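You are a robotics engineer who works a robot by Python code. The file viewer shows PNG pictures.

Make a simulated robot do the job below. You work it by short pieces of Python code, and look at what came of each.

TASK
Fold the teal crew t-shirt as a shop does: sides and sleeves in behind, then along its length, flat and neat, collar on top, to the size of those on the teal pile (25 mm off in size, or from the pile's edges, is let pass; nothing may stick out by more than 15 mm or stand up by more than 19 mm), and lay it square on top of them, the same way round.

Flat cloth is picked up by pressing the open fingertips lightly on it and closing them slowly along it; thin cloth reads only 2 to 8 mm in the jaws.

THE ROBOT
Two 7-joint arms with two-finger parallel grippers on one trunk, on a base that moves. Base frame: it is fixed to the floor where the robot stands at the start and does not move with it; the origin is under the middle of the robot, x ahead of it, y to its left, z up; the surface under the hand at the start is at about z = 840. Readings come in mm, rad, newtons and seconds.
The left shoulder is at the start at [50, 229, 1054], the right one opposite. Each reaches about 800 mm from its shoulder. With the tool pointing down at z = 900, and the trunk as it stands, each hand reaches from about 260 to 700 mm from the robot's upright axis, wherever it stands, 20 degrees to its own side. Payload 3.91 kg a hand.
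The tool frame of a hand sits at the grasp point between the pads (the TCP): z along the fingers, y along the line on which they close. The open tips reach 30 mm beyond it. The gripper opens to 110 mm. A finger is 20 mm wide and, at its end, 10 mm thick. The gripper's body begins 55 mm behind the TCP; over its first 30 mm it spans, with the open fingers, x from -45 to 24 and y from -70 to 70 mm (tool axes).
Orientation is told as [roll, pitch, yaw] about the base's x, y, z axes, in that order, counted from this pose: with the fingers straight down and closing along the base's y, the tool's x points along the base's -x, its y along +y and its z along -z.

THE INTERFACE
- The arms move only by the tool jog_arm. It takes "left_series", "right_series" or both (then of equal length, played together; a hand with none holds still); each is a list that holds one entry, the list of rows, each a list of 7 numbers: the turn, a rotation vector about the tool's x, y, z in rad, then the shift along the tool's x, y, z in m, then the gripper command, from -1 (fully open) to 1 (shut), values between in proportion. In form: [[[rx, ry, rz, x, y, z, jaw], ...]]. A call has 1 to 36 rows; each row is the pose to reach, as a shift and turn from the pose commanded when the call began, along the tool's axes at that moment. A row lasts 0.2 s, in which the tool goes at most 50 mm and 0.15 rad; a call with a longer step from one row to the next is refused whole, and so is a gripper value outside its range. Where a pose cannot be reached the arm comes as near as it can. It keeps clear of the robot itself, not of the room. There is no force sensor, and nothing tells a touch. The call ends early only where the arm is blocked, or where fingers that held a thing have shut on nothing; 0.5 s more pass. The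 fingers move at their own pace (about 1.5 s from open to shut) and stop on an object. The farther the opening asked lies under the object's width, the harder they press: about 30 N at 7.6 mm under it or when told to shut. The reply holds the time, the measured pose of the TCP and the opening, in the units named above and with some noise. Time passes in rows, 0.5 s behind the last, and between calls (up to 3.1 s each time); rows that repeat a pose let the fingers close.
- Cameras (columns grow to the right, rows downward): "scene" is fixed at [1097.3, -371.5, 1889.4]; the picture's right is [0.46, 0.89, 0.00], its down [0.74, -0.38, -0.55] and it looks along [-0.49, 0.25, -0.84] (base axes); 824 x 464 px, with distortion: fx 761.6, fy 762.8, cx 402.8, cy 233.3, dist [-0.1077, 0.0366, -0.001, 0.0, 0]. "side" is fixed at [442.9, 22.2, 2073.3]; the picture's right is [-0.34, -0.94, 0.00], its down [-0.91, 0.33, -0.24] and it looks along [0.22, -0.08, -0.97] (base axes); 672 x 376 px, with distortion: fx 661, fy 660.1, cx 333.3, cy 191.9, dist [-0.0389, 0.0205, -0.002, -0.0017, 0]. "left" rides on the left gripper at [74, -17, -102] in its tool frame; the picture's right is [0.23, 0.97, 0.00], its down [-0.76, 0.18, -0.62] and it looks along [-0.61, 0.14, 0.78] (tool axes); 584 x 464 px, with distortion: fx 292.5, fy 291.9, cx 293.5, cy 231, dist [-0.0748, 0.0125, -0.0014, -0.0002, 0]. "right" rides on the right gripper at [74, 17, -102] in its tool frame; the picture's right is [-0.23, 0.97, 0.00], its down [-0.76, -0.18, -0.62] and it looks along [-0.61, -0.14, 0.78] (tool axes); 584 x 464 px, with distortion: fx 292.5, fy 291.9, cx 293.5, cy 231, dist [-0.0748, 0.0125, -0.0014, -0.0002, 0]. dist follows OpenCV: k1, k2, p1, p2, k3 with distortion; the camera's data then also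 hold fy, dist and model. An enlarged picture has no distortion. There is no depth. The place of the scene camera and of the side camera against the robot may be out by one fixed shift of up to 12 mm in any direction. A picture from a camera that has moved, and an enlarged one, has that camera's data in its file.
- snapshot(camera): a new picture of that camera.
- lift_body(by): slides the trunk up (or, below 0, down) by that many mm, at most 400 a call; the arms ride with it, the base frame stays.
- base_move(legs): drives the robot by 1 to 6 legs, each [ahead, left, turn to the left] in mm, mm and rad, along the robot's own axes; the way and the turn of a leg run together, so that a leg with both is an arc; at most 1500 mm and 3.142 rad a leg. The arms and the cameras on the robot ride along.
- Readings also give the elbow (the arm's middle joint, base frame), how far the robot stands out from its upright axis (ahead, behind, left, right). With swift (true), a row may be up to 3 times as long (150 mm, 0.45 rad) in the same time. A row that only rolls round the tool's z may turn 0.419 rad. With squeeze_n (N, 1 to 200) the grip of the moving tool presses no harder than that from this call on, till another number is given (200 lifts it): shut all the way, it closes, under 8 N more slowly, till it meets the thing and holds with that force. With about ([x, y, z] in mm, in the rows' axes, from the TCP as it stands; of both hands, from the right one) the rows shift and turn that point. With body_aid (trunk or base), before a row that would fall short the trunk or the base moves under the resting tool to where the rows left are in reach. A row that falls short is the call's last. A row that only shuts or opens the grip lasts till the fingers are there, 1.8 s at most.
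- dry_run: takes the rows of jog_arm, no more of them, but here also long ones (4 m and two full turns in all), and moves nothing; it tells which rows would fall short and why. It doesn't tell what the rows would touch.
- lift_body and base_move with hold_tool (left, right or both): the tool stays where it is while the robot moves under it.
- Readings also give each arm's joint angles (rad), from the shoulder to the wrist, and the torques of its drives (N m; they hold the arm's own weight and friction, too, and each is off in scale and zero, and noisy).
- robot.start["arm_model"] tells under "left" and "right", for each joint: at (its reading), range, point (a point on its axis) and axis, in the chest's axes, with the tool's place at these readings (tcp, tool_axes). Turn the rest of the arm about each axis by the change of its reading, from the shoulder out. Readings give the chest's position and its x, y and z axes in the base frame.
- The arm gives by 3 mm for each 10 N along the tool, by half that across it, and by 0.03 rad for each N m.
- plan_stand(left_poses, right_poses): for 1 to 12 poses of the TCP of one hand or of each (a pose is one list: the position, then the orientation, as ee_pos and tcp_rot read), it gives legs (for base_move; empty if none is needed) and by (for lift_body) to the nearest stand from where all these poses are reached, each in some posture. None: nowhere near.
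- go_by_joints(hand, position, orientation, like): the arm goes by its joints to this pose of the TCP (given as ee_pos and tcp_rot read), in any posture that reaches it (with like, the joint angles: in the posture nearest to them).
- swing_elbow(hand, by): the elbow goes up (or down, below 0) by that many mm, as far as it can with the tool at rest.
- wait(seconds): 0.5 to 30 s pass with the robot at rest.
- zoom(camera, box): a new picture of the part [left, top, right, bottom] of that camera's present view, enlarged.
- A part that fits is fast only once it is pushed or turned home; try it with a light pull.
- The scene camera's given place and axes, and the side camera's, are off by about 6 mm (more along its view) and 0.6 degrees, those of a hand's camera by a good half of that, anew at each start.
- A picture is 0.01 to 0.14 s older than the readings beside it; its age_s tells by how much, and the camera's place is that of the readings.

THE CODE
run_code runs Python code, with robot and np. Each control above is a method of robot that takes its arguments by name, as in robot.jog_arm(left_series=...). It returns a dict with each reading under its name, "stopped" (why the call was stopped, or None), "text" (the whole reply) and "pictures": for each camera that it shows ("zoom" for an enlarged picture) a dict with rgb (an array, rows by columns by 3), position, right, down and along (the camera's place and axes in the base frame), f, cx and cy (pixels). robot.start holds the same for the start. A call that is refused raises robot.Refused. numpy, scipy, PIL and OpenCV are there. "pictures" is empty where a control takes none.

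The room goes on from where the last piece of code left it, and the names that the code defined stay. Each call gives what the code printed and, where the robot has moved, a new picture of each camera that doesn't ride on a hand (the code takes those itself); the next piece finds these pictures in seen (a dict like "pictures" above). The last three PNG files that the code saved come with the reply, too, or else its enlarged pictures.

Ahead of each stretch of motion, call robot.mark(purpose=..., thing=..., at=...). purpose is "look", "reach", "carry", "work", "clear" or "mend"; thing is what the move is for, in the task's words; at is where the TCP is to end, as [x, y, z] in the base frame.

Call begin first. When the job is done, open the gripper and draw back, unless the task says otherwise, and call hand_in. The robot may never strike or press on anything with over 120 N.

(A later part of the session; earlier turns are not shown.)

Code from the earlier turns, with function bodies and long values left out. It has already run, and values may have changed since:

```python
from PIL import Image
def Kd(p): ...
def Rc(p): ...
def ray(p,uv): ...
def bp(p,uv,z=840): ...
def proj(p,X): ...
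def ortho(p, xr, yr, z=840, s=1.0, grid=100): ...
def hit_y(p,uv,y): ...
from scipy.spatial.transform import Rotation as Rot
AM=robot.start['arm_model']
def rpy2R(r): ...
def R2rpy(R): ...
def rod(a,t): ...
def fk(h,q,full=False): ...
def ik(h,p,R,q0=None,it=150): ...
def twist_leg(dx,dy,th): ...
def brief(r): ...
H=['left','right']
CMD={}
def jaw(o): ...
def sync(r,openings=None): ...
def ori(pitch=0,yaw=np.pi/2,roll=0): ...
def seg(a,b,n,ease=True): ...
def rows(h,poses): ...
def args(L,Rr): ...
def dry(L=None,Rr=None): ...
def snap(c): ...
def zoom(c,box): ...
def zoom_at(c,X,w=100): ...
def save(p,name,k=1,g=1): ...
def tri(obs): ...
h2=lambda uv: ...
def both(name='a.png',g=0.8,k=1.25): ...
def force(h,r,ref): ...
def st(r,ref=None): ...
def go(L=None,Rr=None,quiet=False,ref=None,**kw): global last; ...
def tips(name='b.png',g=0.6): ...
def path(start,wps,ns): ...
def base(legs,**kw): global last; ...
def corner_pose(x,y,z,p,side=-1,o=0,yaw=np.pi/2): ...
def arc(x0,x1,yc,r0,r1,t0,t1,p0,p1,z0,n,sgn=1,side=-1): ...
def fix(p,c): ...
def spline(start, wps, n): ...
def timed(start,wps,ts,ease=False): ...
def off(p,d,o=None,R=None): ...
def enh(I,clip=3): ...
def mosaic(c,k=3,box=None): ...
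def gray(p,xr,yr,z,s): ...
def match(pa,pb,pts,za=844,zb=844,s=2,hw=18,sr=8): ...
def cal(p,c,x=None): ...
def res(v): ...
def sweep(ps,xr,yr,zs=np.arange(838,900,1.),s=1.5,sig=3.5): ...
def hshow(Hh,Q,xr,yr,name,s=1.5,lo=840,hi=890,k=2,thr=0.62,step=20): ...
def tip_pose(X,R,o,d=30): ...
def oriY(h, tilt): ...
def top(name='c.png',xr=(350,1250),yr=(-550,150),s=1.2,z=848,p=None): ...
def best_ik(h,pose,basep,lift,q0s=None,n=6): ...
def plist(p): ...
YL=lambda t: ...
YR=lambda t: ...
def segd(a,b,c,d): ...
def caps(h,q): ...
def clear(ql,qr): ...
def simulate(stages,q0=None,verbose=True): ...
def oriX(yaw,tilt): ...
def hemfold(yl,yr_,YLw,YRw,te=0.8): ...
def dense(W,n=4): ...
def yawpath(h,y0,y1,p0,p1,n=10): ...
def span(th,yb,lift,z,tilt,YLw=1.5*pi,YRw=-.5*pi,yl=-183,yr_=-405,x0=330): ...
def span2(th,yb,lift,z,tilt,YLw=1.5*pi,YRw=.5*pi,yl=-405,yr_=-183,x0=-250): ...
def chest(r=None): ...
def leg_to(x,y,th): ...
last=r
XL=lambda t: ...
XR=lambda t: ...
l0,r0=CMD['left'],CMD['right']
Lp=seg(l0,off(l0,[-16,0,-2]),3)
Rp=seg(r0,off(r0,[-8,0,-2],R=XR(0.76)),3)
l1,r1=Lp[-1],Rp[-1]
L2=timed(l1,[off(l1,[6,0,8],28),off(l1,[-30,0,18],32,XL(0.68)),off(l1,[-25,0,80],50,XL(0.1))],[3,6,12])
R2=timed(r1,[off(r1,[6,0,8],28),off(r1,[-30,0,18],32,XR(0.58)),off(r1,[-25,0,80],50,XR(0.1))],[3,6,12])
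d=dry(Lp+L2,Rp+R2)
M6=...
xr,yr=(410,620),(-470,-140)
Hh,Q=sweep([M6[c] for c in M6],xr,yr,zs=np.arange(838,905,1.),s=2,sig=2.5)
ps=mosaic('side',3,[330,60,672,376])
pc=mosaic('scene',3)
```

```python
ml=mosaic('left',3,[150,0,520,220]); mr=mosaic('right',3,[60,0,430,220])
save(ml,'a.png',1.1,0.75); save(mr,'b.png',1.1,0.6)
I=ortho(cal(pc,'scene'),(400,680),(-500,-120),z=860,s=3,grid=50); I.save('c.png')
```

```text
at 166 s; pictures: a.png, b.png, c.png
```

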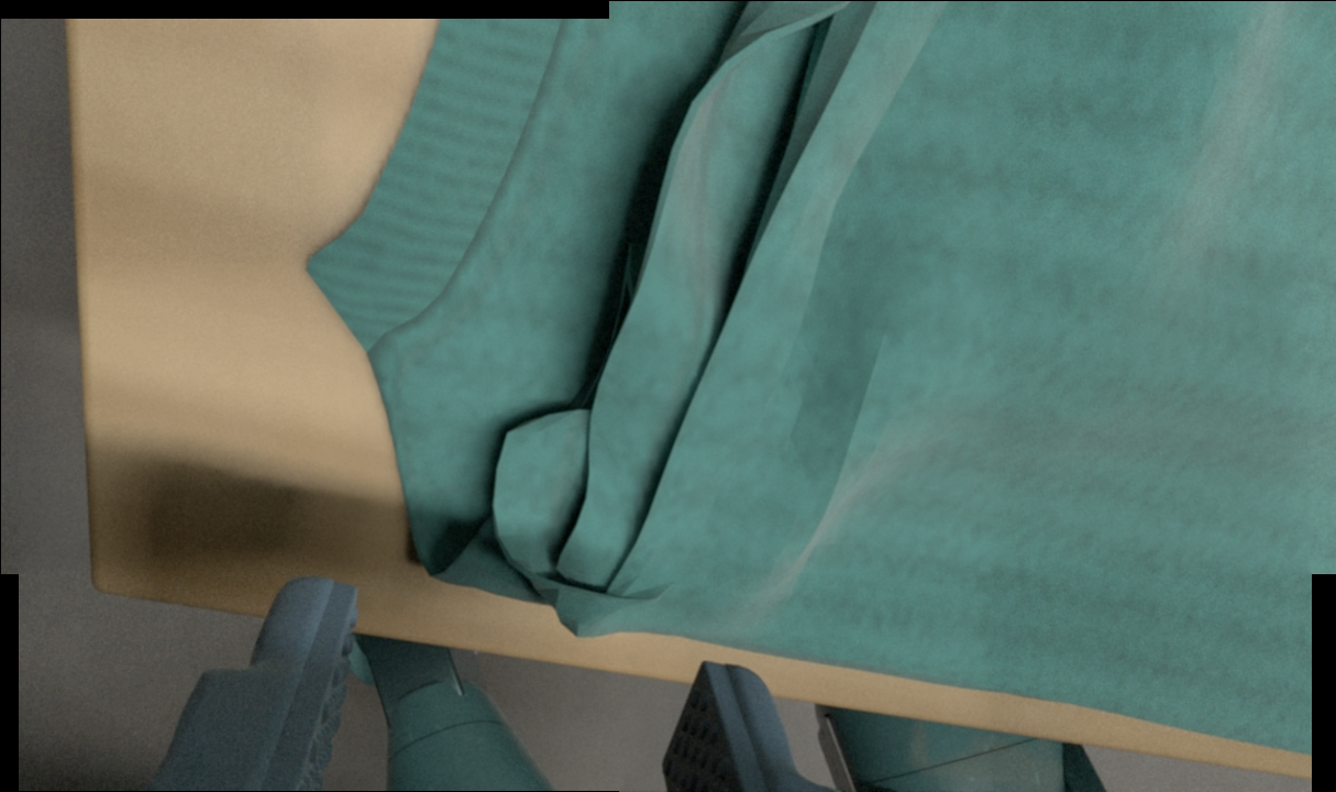

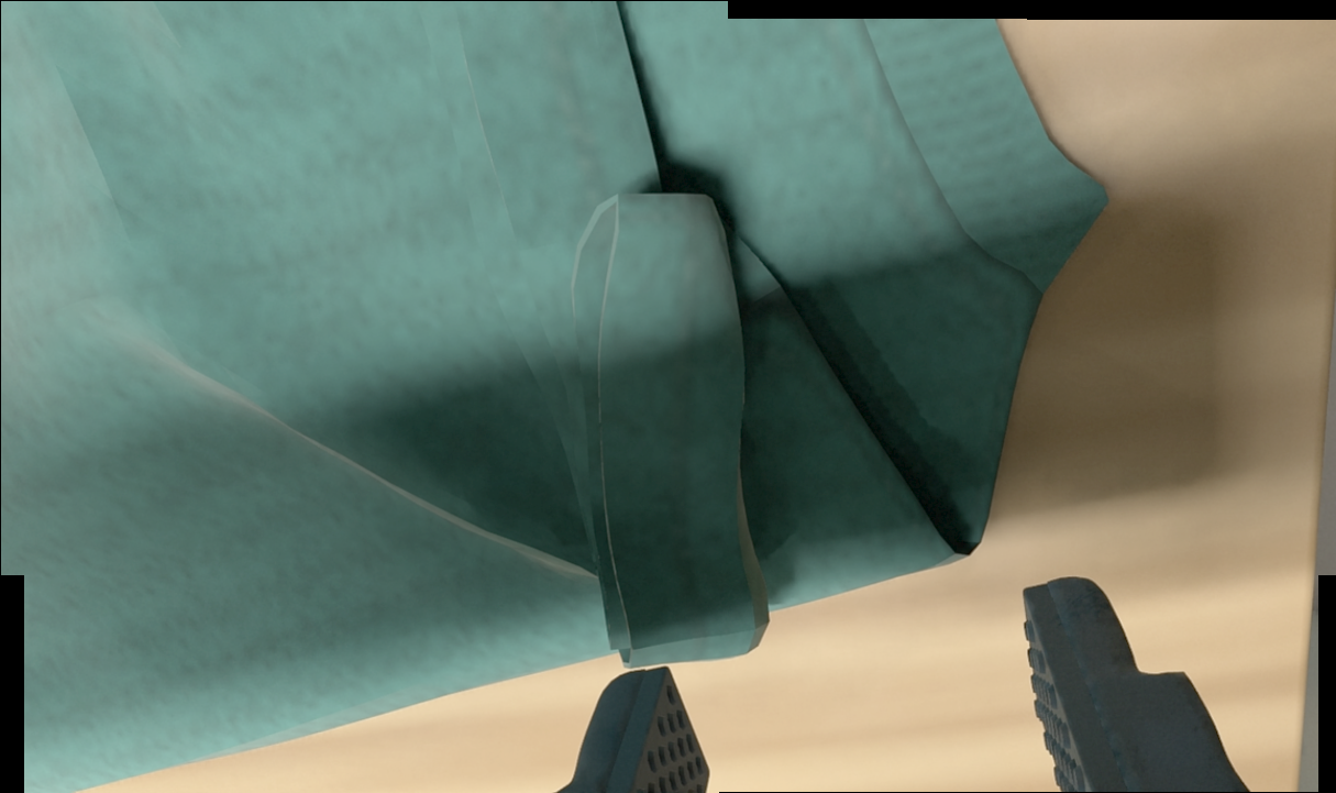

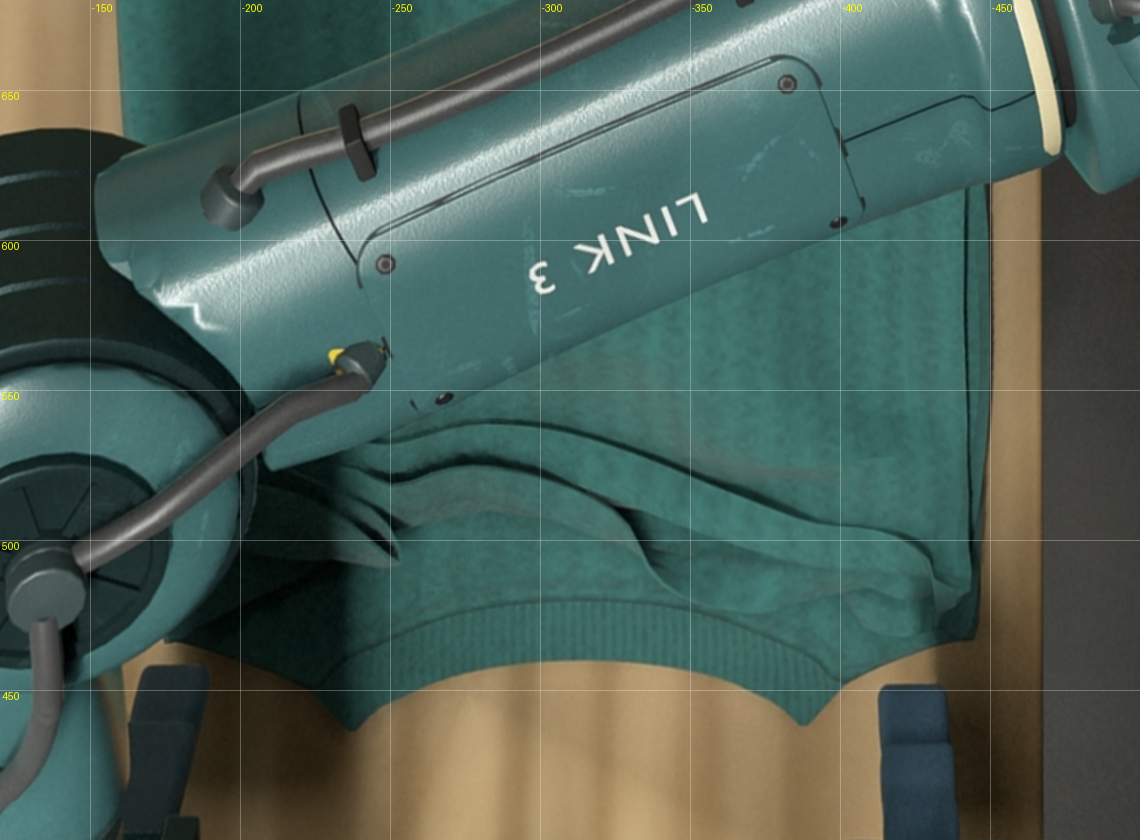

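```python
ml=mosaic('left',3,[100,0,584,240]); mr=mosaic('right',3,[0,0,480,240])
cs=[cal(ps,'side'),cal(pc,'scene'),cal(ml,'left'),cal(mr,'right')]
ims=[np.array(ortho(c,(440,600),(-470,-140),z=868,s=2.4,grid=20)) for c in cs]
ims=[(255*(i/255.)**0.7).astype(np.uint8) for i in ims]
Image.fromarray(np.vstack([np.hstack(ims[:2]),np.hstack(ims[2:])])).save('a.png')
uv=proj(cal(pc,'scene'),[[500,-330,865]]); print(uv)
p0=snap('scene'); u,v=proj(p0,[[505,-330,865]])[0]; print(u,v)
save(zoom('scene',[u-85,v-55,u+85,v+41]),'b.png',1.7,0.7)
p0=snap('side'); u,v=proj(p0,[[505,-370,865]])[0]; print(u,v)
save(zoom('side',[u-60,v-34,u+60,v+34]),'c.png',2,0.7)
```

```text
[[809.76523769 913.03209652]]
248.85167062835532 303.16205940897925
520.3151251962031 244.34013285442902
at 166 s; pictures: a.png, b.png, c.png
```

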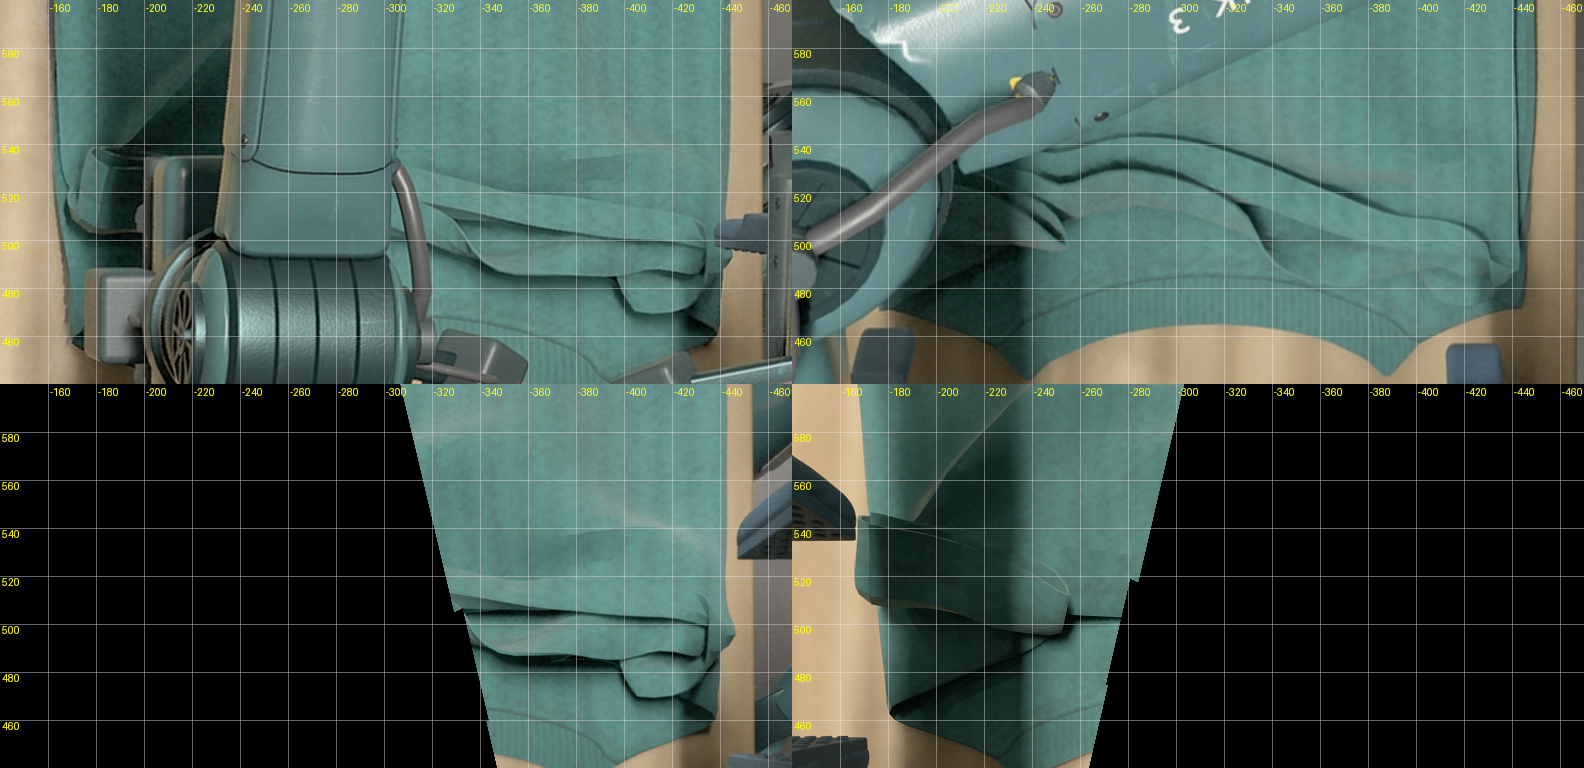

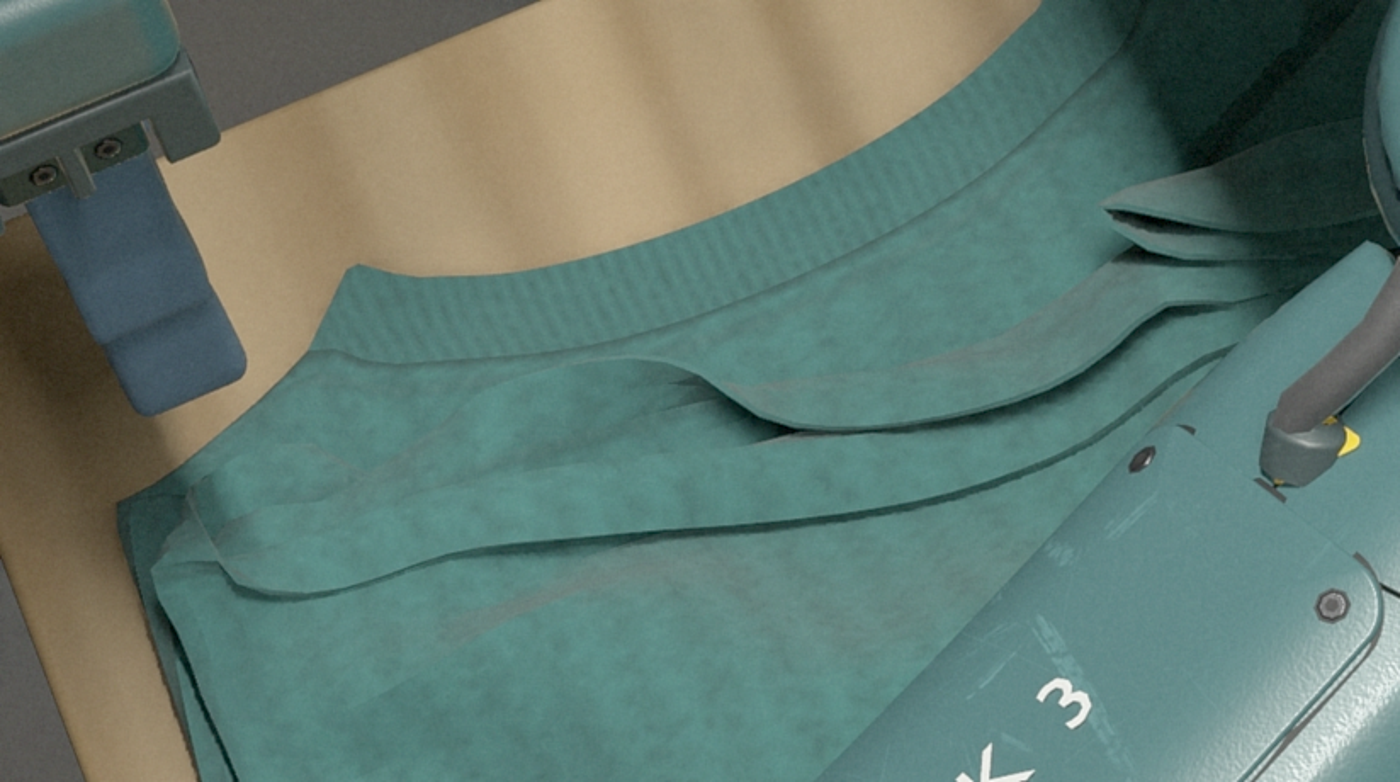

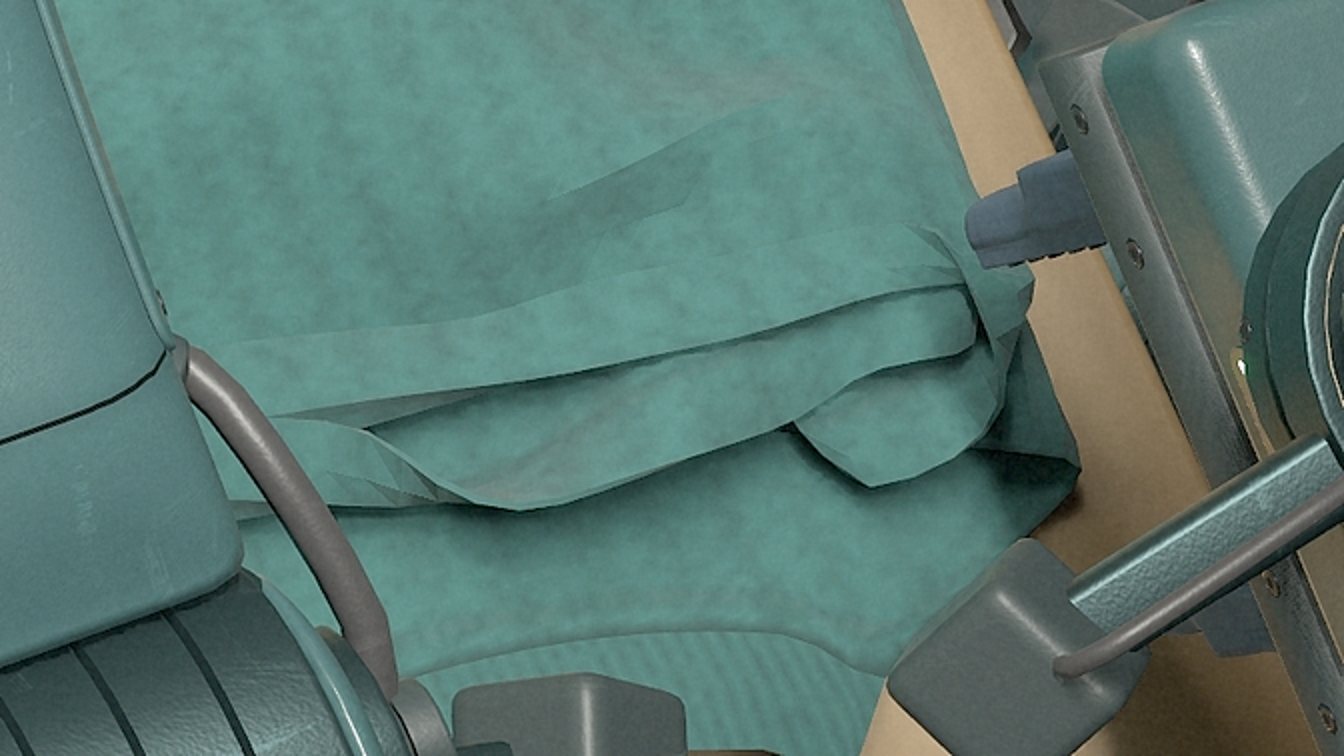

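```python
xr,yr=(440,680),(-470,-140)
Hh,Q=sweep(cs,xr,yr,zs=np.arange(838,900,1.))
hshow(Hh,Q,xr,yr,'a.png',k=2.4)
print(last['text'][:2500])
```

```text
t: 166.2
left_ee_pos: [466.4, -419.4, 966.9]
left_tcp_rot: [0.098, -0.002, -1.571]
left_opening: 49.9
left_joint angles: [1.569, 0.499, -1.63, 2.098, -1.55, 1.438, 1.021]
left_joint torques: [8.27, -0.02, 4.24, -0.55, 0.13, -0.26, -0.03]
left_elbow: [202.1, -591.2, 1171.9]
right_ee_pos: [476.1, -193.5, 961.4]
right_tcp_rot: [-0.096, -0.002, 1.576]
right_opening: 49.8
right_joint angles: [1.763, 0.295, -1.95, 1.344, -1.314, 1.401, -1.592]
right_joint torques: [14.61, 0.92, 5.15, -2.25, -0.12, 0.03, -0.09]
right_elbow: [748.0, -217.9, 1223.9]
left joints allow a turn about the tool's z of: [4.014, -1.92]
right joints allow a turn about the tool's z of: [4.712, -1.396]
trunk travel left (down, up): [-394.0, 109.0]
robot x, y, heading: [684.2, -673.6, 2.143]
stands out: [580.0, 300.0, 410.0, 370.0]
chest position: [684.7, -674.1, 1173.6]
chest axes: [[-0.5441, 0.839, 0.0], [-0.839, -0.5441, 0.0], [0.0, 0.0, 1.0]]
at 166 s; pictures: a.png
```

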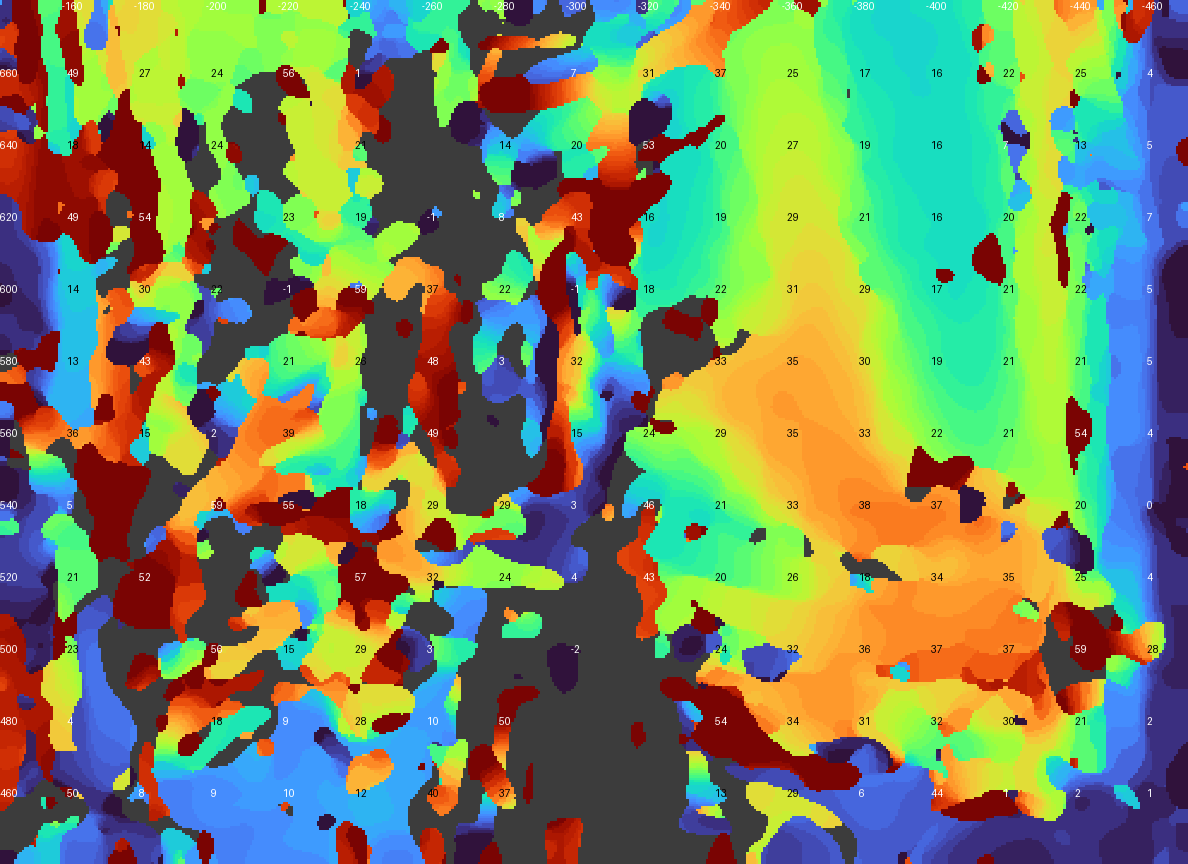

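```python
Rz=lambda a:Rot.from_euler('z',a).as_matrix()
def comb(ang,yl,yr_,o):
    RL,RR=Rz(-ang)@XL(0),Rz(-ang)@XR(0)
    ts=[6,9,11,13,17,20,22,24]
    wl=[[[535,yl-8,950],Rz(-ang*0.7)@XL(0.03),o],[[575,yl,925],RL,o],[[580,yl,898],RL,o],[[565,yl,889],RL,o],[[512,yl,888],RL,o],[[472,yl,886],RL,o],[[452,yl,887],RL,o],[[444,yl,912],RL,o]]
    wr=[[[545,yr_+8,950],Rz(-ang*0.7)@XR(0.03),o],[[587,yr_,925],RR,o],[[592,yr_,897],RR,o],[[577,yr_,888],RR,o],[[520,yr_,886],RR,o],[[476,yr_,883],RR,o],[[454,yr_,884],RR,o],[[444,yr_,908],RR,o]]
    return timed(CMD['left'],wl,ts),timed(CMD['right'],wr,ts)
Lp,Rp=comb(1.22,-387,-226,62)
d=dry(Lp,Rp)
c=chest(); print(c)
q,o=simulate([('comb',(c[0],c[1],c[2],120),Lp,Rp)])
```

```text
every row is in reach
[ 684.7        -674.1           2.14612347]
   comb err 0.001 0.001 arm-arm 18 torso 58 margin 0.43 0.40 [1.6, 0.4, -1.8, 1.9, -1.7, 1.4, -0.3] [1.7, 0.2, -2.0, 1.4, -1.3, 1.2, -0.3]
at 166 s; pictures: scene, side
```

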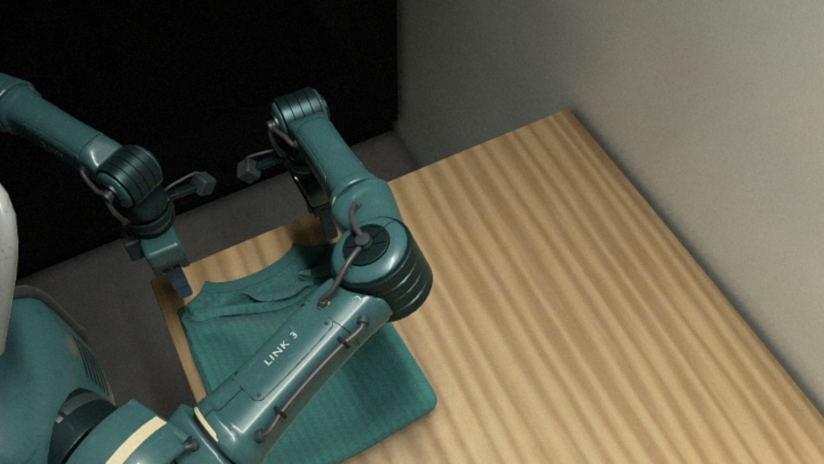

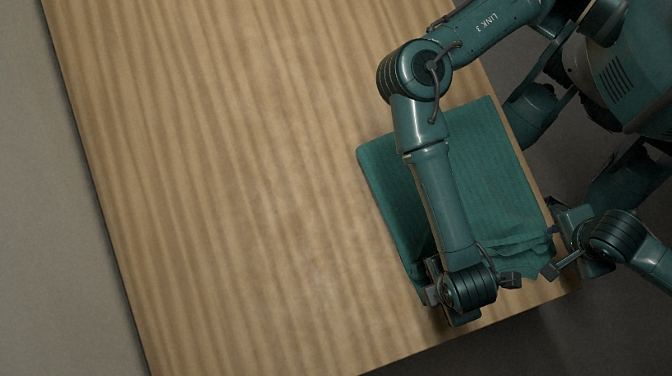

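```python
robot.mark(purpose='mend',thing='teal t-shirt: curled hem',at=[444,-387,912])
ref0=last
r=go(Lp,Rp,ref=ref0)
snap('left');snap('right'); both('a.png')
pc=mosaic('scene',3,[120,180,460,464]); ps=mosaic('side',3,[330,60,672,376])
top('c.png',(400,850),(-520,-100),2.2,z=858,p=cal(ps,'side'))
I=ortho(cal(pc,'scene'),(400,680),(-500,-120),z=860,s=3,grid=50); save(I,'b.png',1,0.75)
```

```text
left cmd [ 444. -387.  912.] is [445.7, -387.0, 912.5] [0.004, 0.0, -2.792] open 62.1 F [-1.1  0.4 -2.3]
right cmd [ 444. -226.  908.] is [445.4, -226.4, 907.9] [0.002, 0.003, 0.351] open 61.8 F [ 0.1  0.9 -0.5]
at 172 s; pictures: scene, side, a.png, c.png, b.png
```

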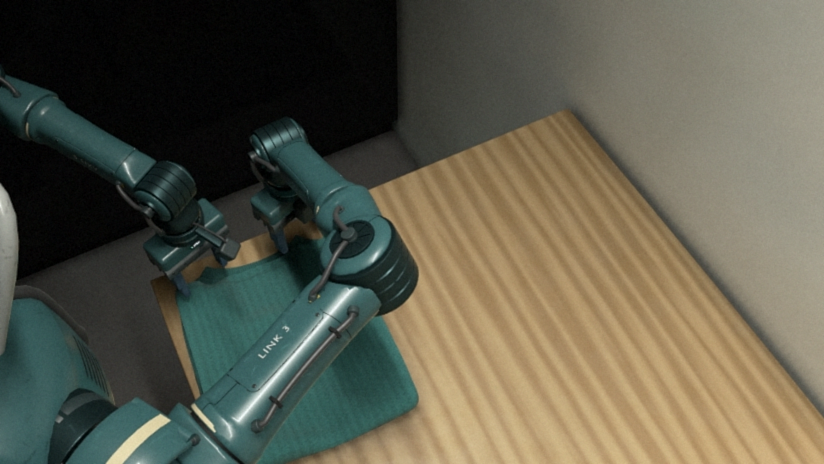

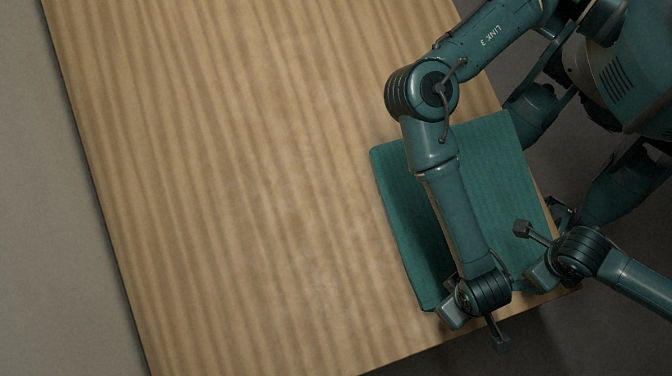

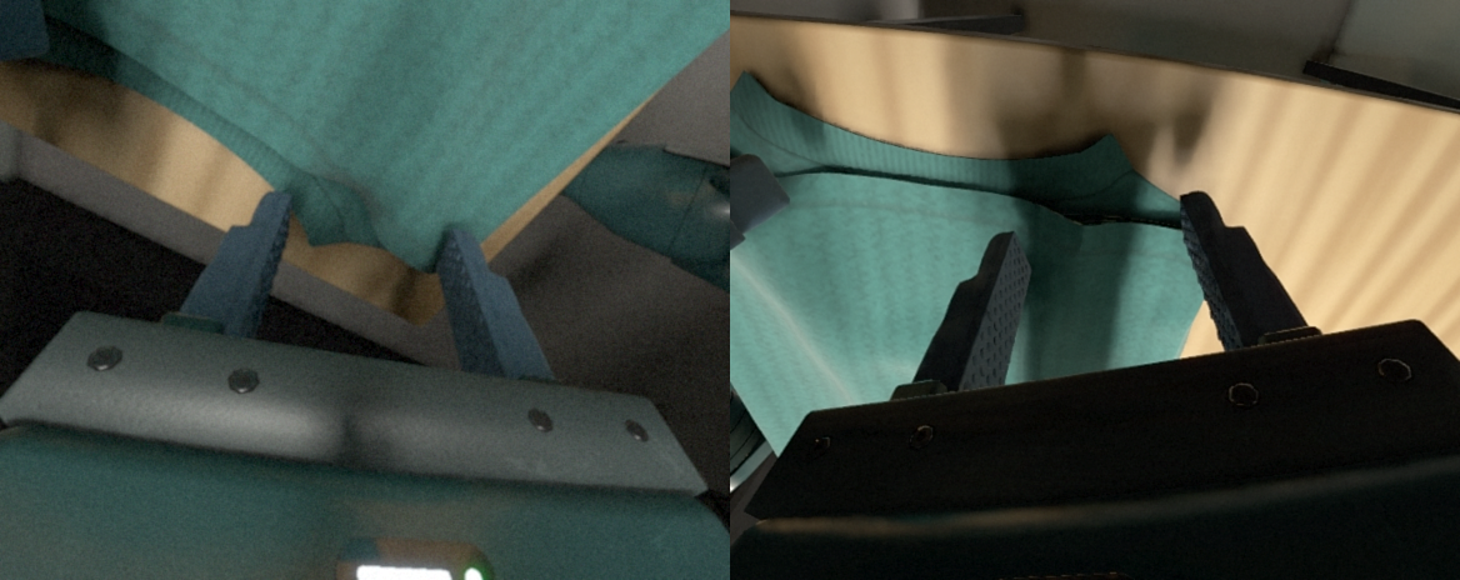

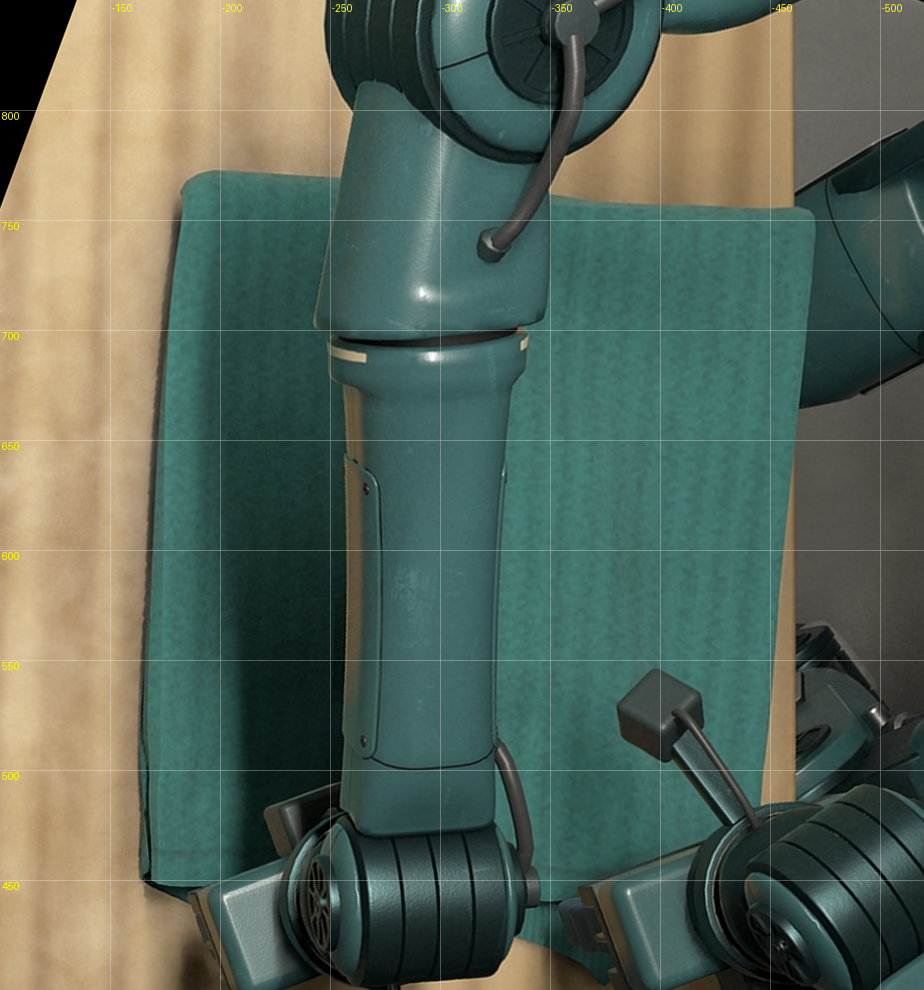

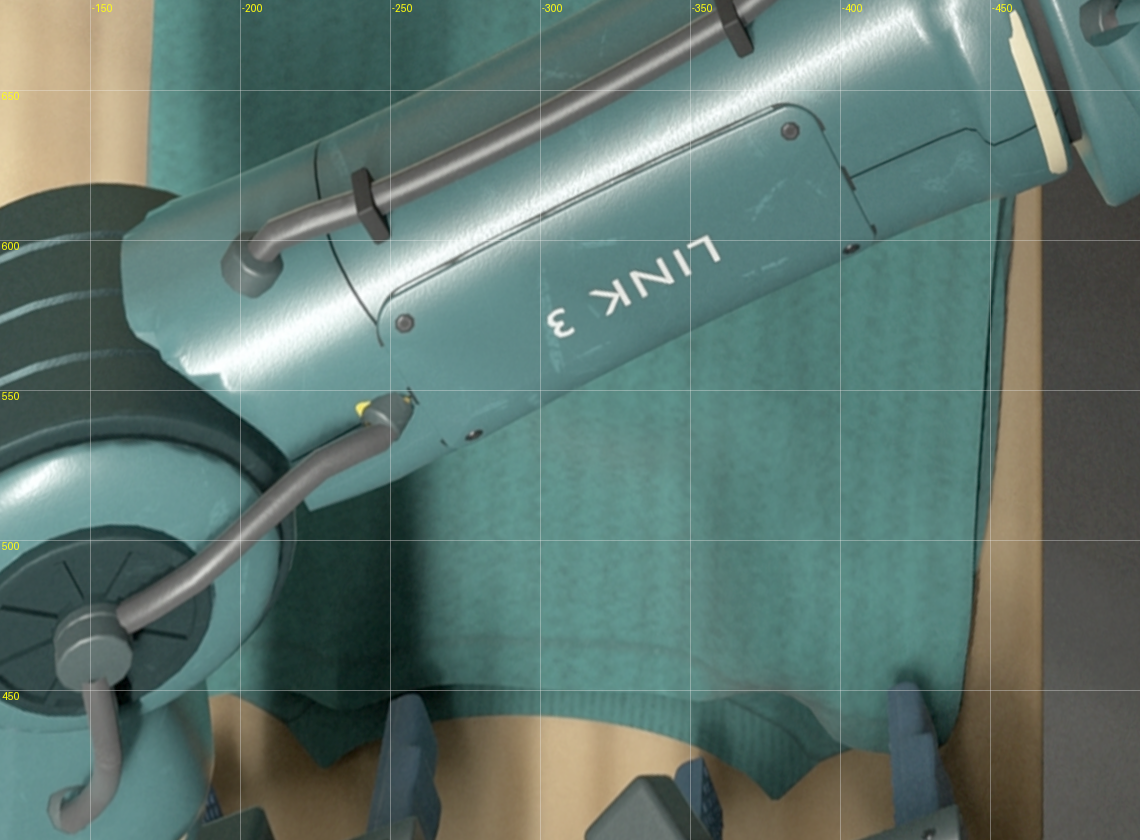

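```python
ml=mosaic('left',3,[0,0,584,260]); mr=mosaic('right',3,[0,0,584,280])
save(ml,'a.png',0.8,0.75); save(mr,'b.png',0.8,0.6)
cs=[cal(ps,'side'),cal(pc,'scene'),cal(ml,'left'),cal(mr,'right')]
ims=[np.array(ortho(c,(380,540),(-480,-140),z=852,s=2.3,grid=20)) for c in cs]
ims=[(255*(i/255.)**0.7).astype(np.uint8) for i in ims]
Image.fromarray(np.vstack([np.hstack(ims[:2]),np.hstack(ims[2:])])).save('c.png')
```

```text
at 172 s; pictures: a.png, b.png, c.png
```

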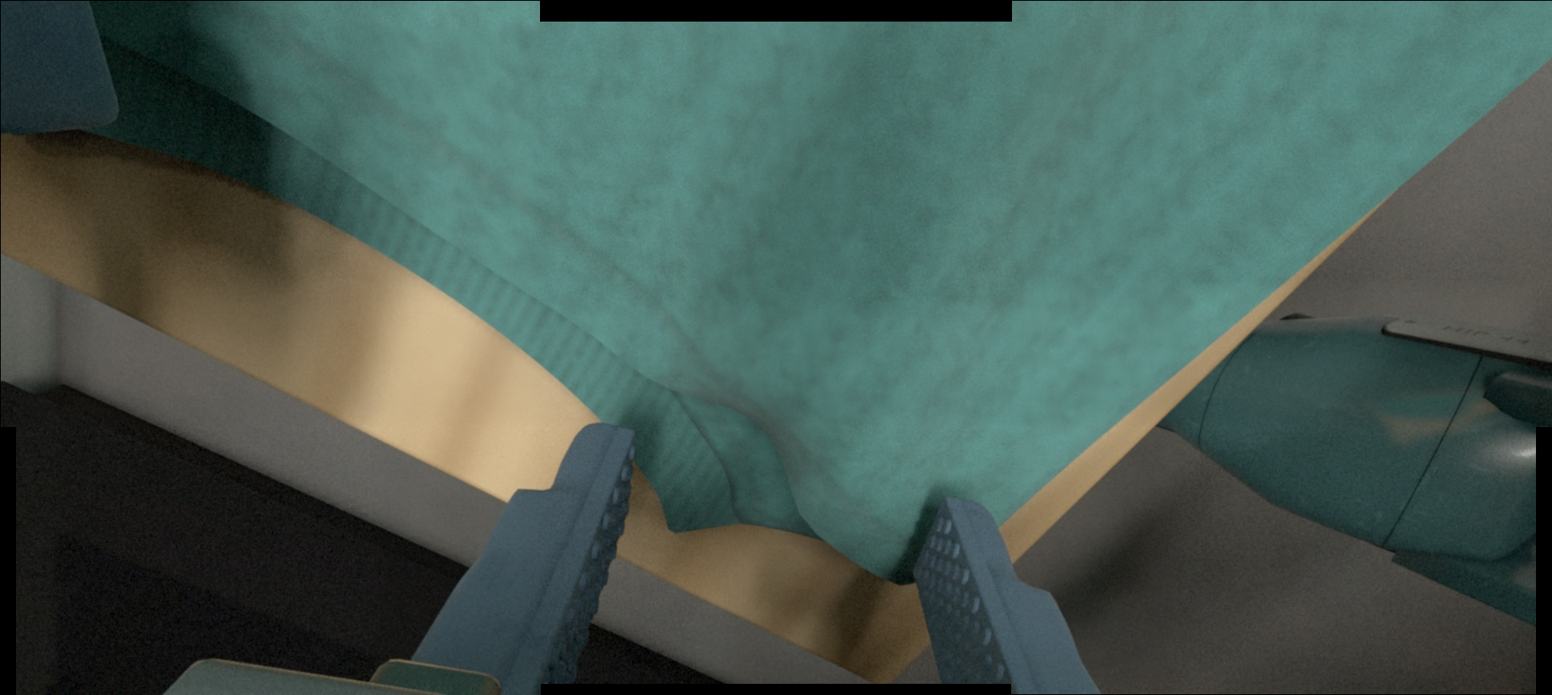

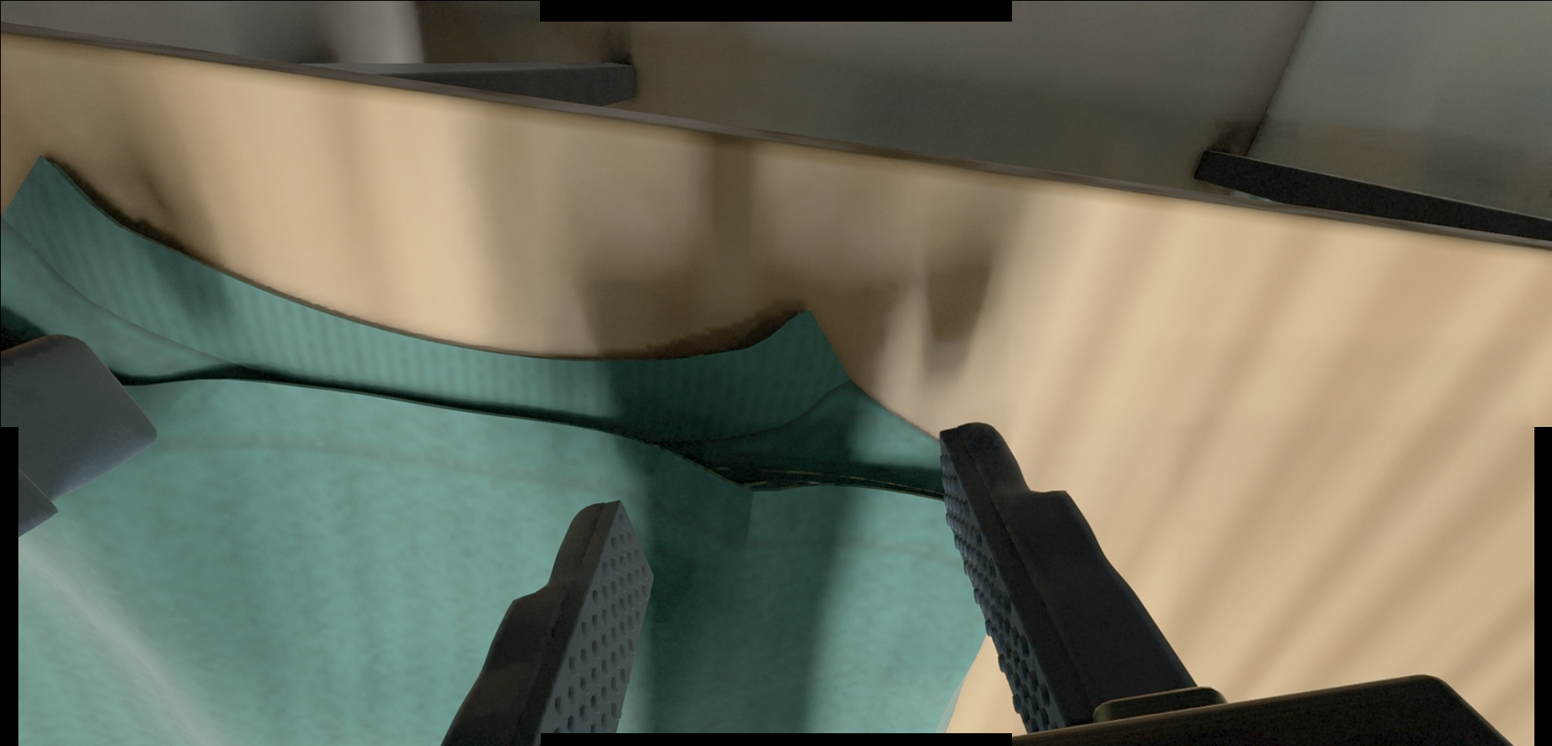

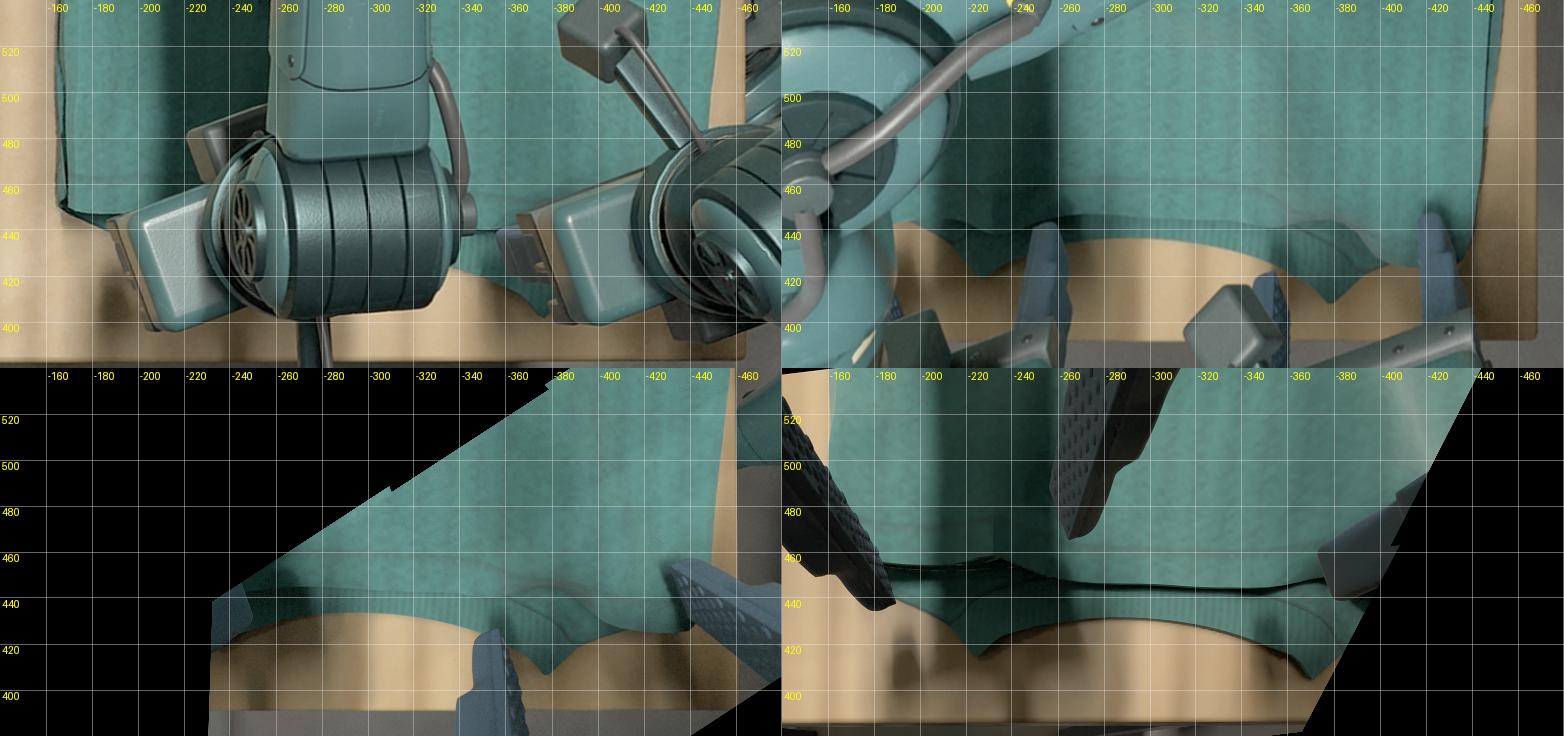

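```python
def jaw_pose(xl,y,zl,R,t,w):   # (xl,zl): tip of the lower finger's pad
    c=np.array([np.cos(t),0,np.sin(t)])
    return tip_pose(np.array([xl,y,zl])+c*w/2,R,w)
def grip_paths(t,yl=-410,yr_=-180):
    out=[]
    for X,y in ((XL,yl),(XR,yr_)):
        R=X(t)
        ps_=[jaw_pose(335,y,830,R,t,90),jaw_pose(345,y,800,R,t,90),jaw_pose(378,y,795,R,t,90),jaw_pose(380,y,840,R,t,45),jaw_pose(380,y,843,R,t,12)]
        out.append(ps_)
    return out
import itertools,time
t0=time.time(); res=[]
q_now={h:np.array(last[h+'_joint angles']) for h in H}
qXL={'left':np.array([1.569,0.499,-1.63,2.098,-1.55,1.438,1.021]),'right':np.array([1.763,0.295,-1.95,1.344,-1.314,1.401,-1.592])}
for t in (1.0,):
  A,B=grip_paths(t)
  for bx,by,th,lf in itertools.product((400,480,560),(-640,-700),(1.85,2.143,2.4),(0,120)):
    q,o=simulate([('g',(bx,by,th,lf),A,B)],q0=dict(qXL),verbose=False)
    res.append((t,bx,by,th,lf,*np.round(o[0],3)))
res.sort(key=lambda r:(r[5]+r[6]>0.01,-min(r[9],r[10])))
for r_ in res[:20]: print([float(v) for v in r_])
print(time.time()-t0); print(AM['left']['range'],AM['right']['range'])
```

```text
[1.0, 400.0, -640.0, 2.4, 120.0, 0.0, 0.0, 29.998, 31.233, 0.543, 0.171]
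[1.0, 400.0, -700.0, 2.4, 120.0, 0.0, 0.0, 29.997, 88.725, 0.393, 0.146]
[1.0, 400.0, -640.0, 2.143, 120.0, 0.001, 0.0, 29.986, 31.23, 0.515, 0.094]
[1.0, 480.0, -640.0, 2.4, 120.0, 0.0, 0.0, 29.992, 64.456, 0.697, 0.083]
[1.0, 400.0, -700.0, 2.143, 120.0, 0.0, 0.0, 29.973, 88.725, 0.665, 0.078]
[1.0, 480.0, -700.0, 2.4, 120.0, 0.001, 0.0, 29.973, 116.012, 0.529, 0.059]
[1.0, 400.0, -700.0, 2.4, 0.0, 0.0, 0.0, 29.897, 83.629, 0.401, 0.039]
[1.0, 400.0, -640.0, 2.143, 0.0, 0.0, 0.0, 29.944, 25.038, 0.338, 0.036]
[1.0, 400.0, -700.0, 2.143, 0.0, 0.0, 0.001, 29.879, 83.331, 0.573, 0.033]
[1.0, 480.0, -640.0, 2.4, 0.0, 0.0, 0.001, 29.899, 57.968, 0.589, 0.033]
[1.0, 400.0, -640.0, 2.4, 0.0, 0.0, 0.0, 29.979, 25.302, 0.534, 0.032]
[1.0, 400.0, -640.0, 1.85, 0.0, 0.0, 0.0, 29.951, 24.931, 0.097, 0.03]
[1.0, 400.0, -640.0, 1.85, 120.0, 0.0, 0.001, 29.859, 31.218, 0.298, 0.03]
[1.0, 480.0, -640.0, 2.143, 120.0, 0.0, 0.001, 29.879, 64.464, 0.55, 0.03]
[1.0, 480.0, -700.0, 2.4, 0.0, 0.0, 0.001, 29.896, 110.271, 0.561, 0.03]
[1.0, 560.0, -640.0, 2.4, 120.0, 0.0, 0.009, 29.112, 114.189, 0.768, 0.03]
[1.0, 400.0, -700.0, 1.85, 0.0, 0.0, 0.058, 20.123, 83.186, 0.313, 0.03]
[1.0, 400.0, -700.0, 1.85, 120.0, 0.0, 0.051, 22.295, 88.719, 0.491, 0.03]
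[1.0, 480.0, -640.0, 1.85, 0.0, 0.001, 0.185, 26.752, 58.032, 0.117, 0.03]
[1.0, 480.0, -640.0, 1.85, 120.0, 0.0, 0.187, 25.341, 64.509, 0.327, 0.03]
3.2698891162872314
[[-1.15192, 2.96706], [-0.40143, 2.56563], [-2.56563, 2.56563], [0.03491, 2.51327], [-2.86234, 2.86234], [-2.00713, 2.00713], [-3.00197, 3.00197]] [[-1.15192, 2.96706], [-0.40143, 2.56563], [-2.56563, 2.56563], [0.03491, 2.51327], [-2.86234, 2.86234], [-2.00713, 2.00713], [-3.00197, 3.00197]]
at 172 s; pictures: none, as the robot has not moved
```

```python
def knee_gap(bx,by,th,leg=(425,-415)):
    R=Rz(th)[:2,:2]; return min(np.linalg.norm(np.array([bx,by])+R@np.array([a,s])-leg) for a in (100,150,200) for s in (-140,140))-60-25
res=[]
for t in (0.7,0.85,1.0):
  A,B=grip_paths(t)
  for bx,by,th,lf in itertools.product((540,570,600,640,684),(-640,-674,-720),(2.143,2.4,2.6),(120,220)):
    q,o=simulate([('g',(bx,by,th,lf),A,B)],q0=dict(qXL),verbose=False)
    if o[0][0]+o[0][1]<0.01: res.append((t,bx,by,th,lf,*np.round(o[0][2:],2),round(knee_gap(bx,by,th))))
for r_ in res:
    if min(r_[7],r_[8])>0.06 and r_[9]>25: print([float(v) for v in r_])
```

```text
[0.7, 540.0, -640.0, 2.143, 120.0, 29.93, 74.13, 0.47, 0.19, 41.0]
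[0.7, 540.0, -674.0, 2.143, 120.0, 29.93, 102.04, 0.59, 0.16, 40.0]
[0.7, 570.0, -640.0, 2.143, 120.0, 29.88, 92.55, 0.5, 0.11, 70.0]
[0.7, 570.0, -720.0, 2.4, 120.0, 29.89, 156.53, 0.54, 0.2, 29.0]
[0.7, 600.0, -640.0, 2.4, 120.0, 29.96, 112.74, 0.77, 0.2, 38.0]
[0.7, 600.0, -640.0, 2.4, 220.0, 29.91, 139.23, 0.74, 0.18, 38.0]
[0.7, 600.0, -674.0, 2.4, 120.0, 29.89, 137.51, 0.72, 0.18, 39.0]
[0.7, 600.0, -720.0, 2.4, 120.0, 29.24, 173.31, 0.58, 0.1, 54.0]
[0.7, 600.0, -720.0, 2.6, 120.0, 29.97, 158.4, 0.3, 0.24, 27.0]
[0.7, 600.0, -720.0, 2.6, 220.0, 29.91, 116.06, 0.18, 0.31, 27.0]
[0.7, 640.0, -640.0, 2.4, 120.0, 29.88, 141.9, 0.73, 0.1, 78.0]
[0.7, 640.0, -640.0, 2.6, 120.0, 29.98, 141.9, 0.6, 0.22, 31.0]
[0.7, 640.0, -640.0, 2.6, 220.0, 29.94, 167.26, 0.51, 0.32, 31.0]
[0.7, 640.0, -674.0, 2.6, 120.0, 29.95, 164.7, 0.48, 0.2, 36.0]
[0.7, 640.0, -720.0, 2.6, 120.0, 29.93, 165.31, 0.31, 0.17, 57.0]
[0.7, 684.0, -640.0, 2.6, 120.0, 29.93, 176.26, 0.55, 0.13, 75.0]
[0.85, 600.0, -720.0, 2.6, 120.0, 29.93, 155.19, 0.29, 0.08, 27.0]
at 172 s; pictures: none, as the robot has not moved
```

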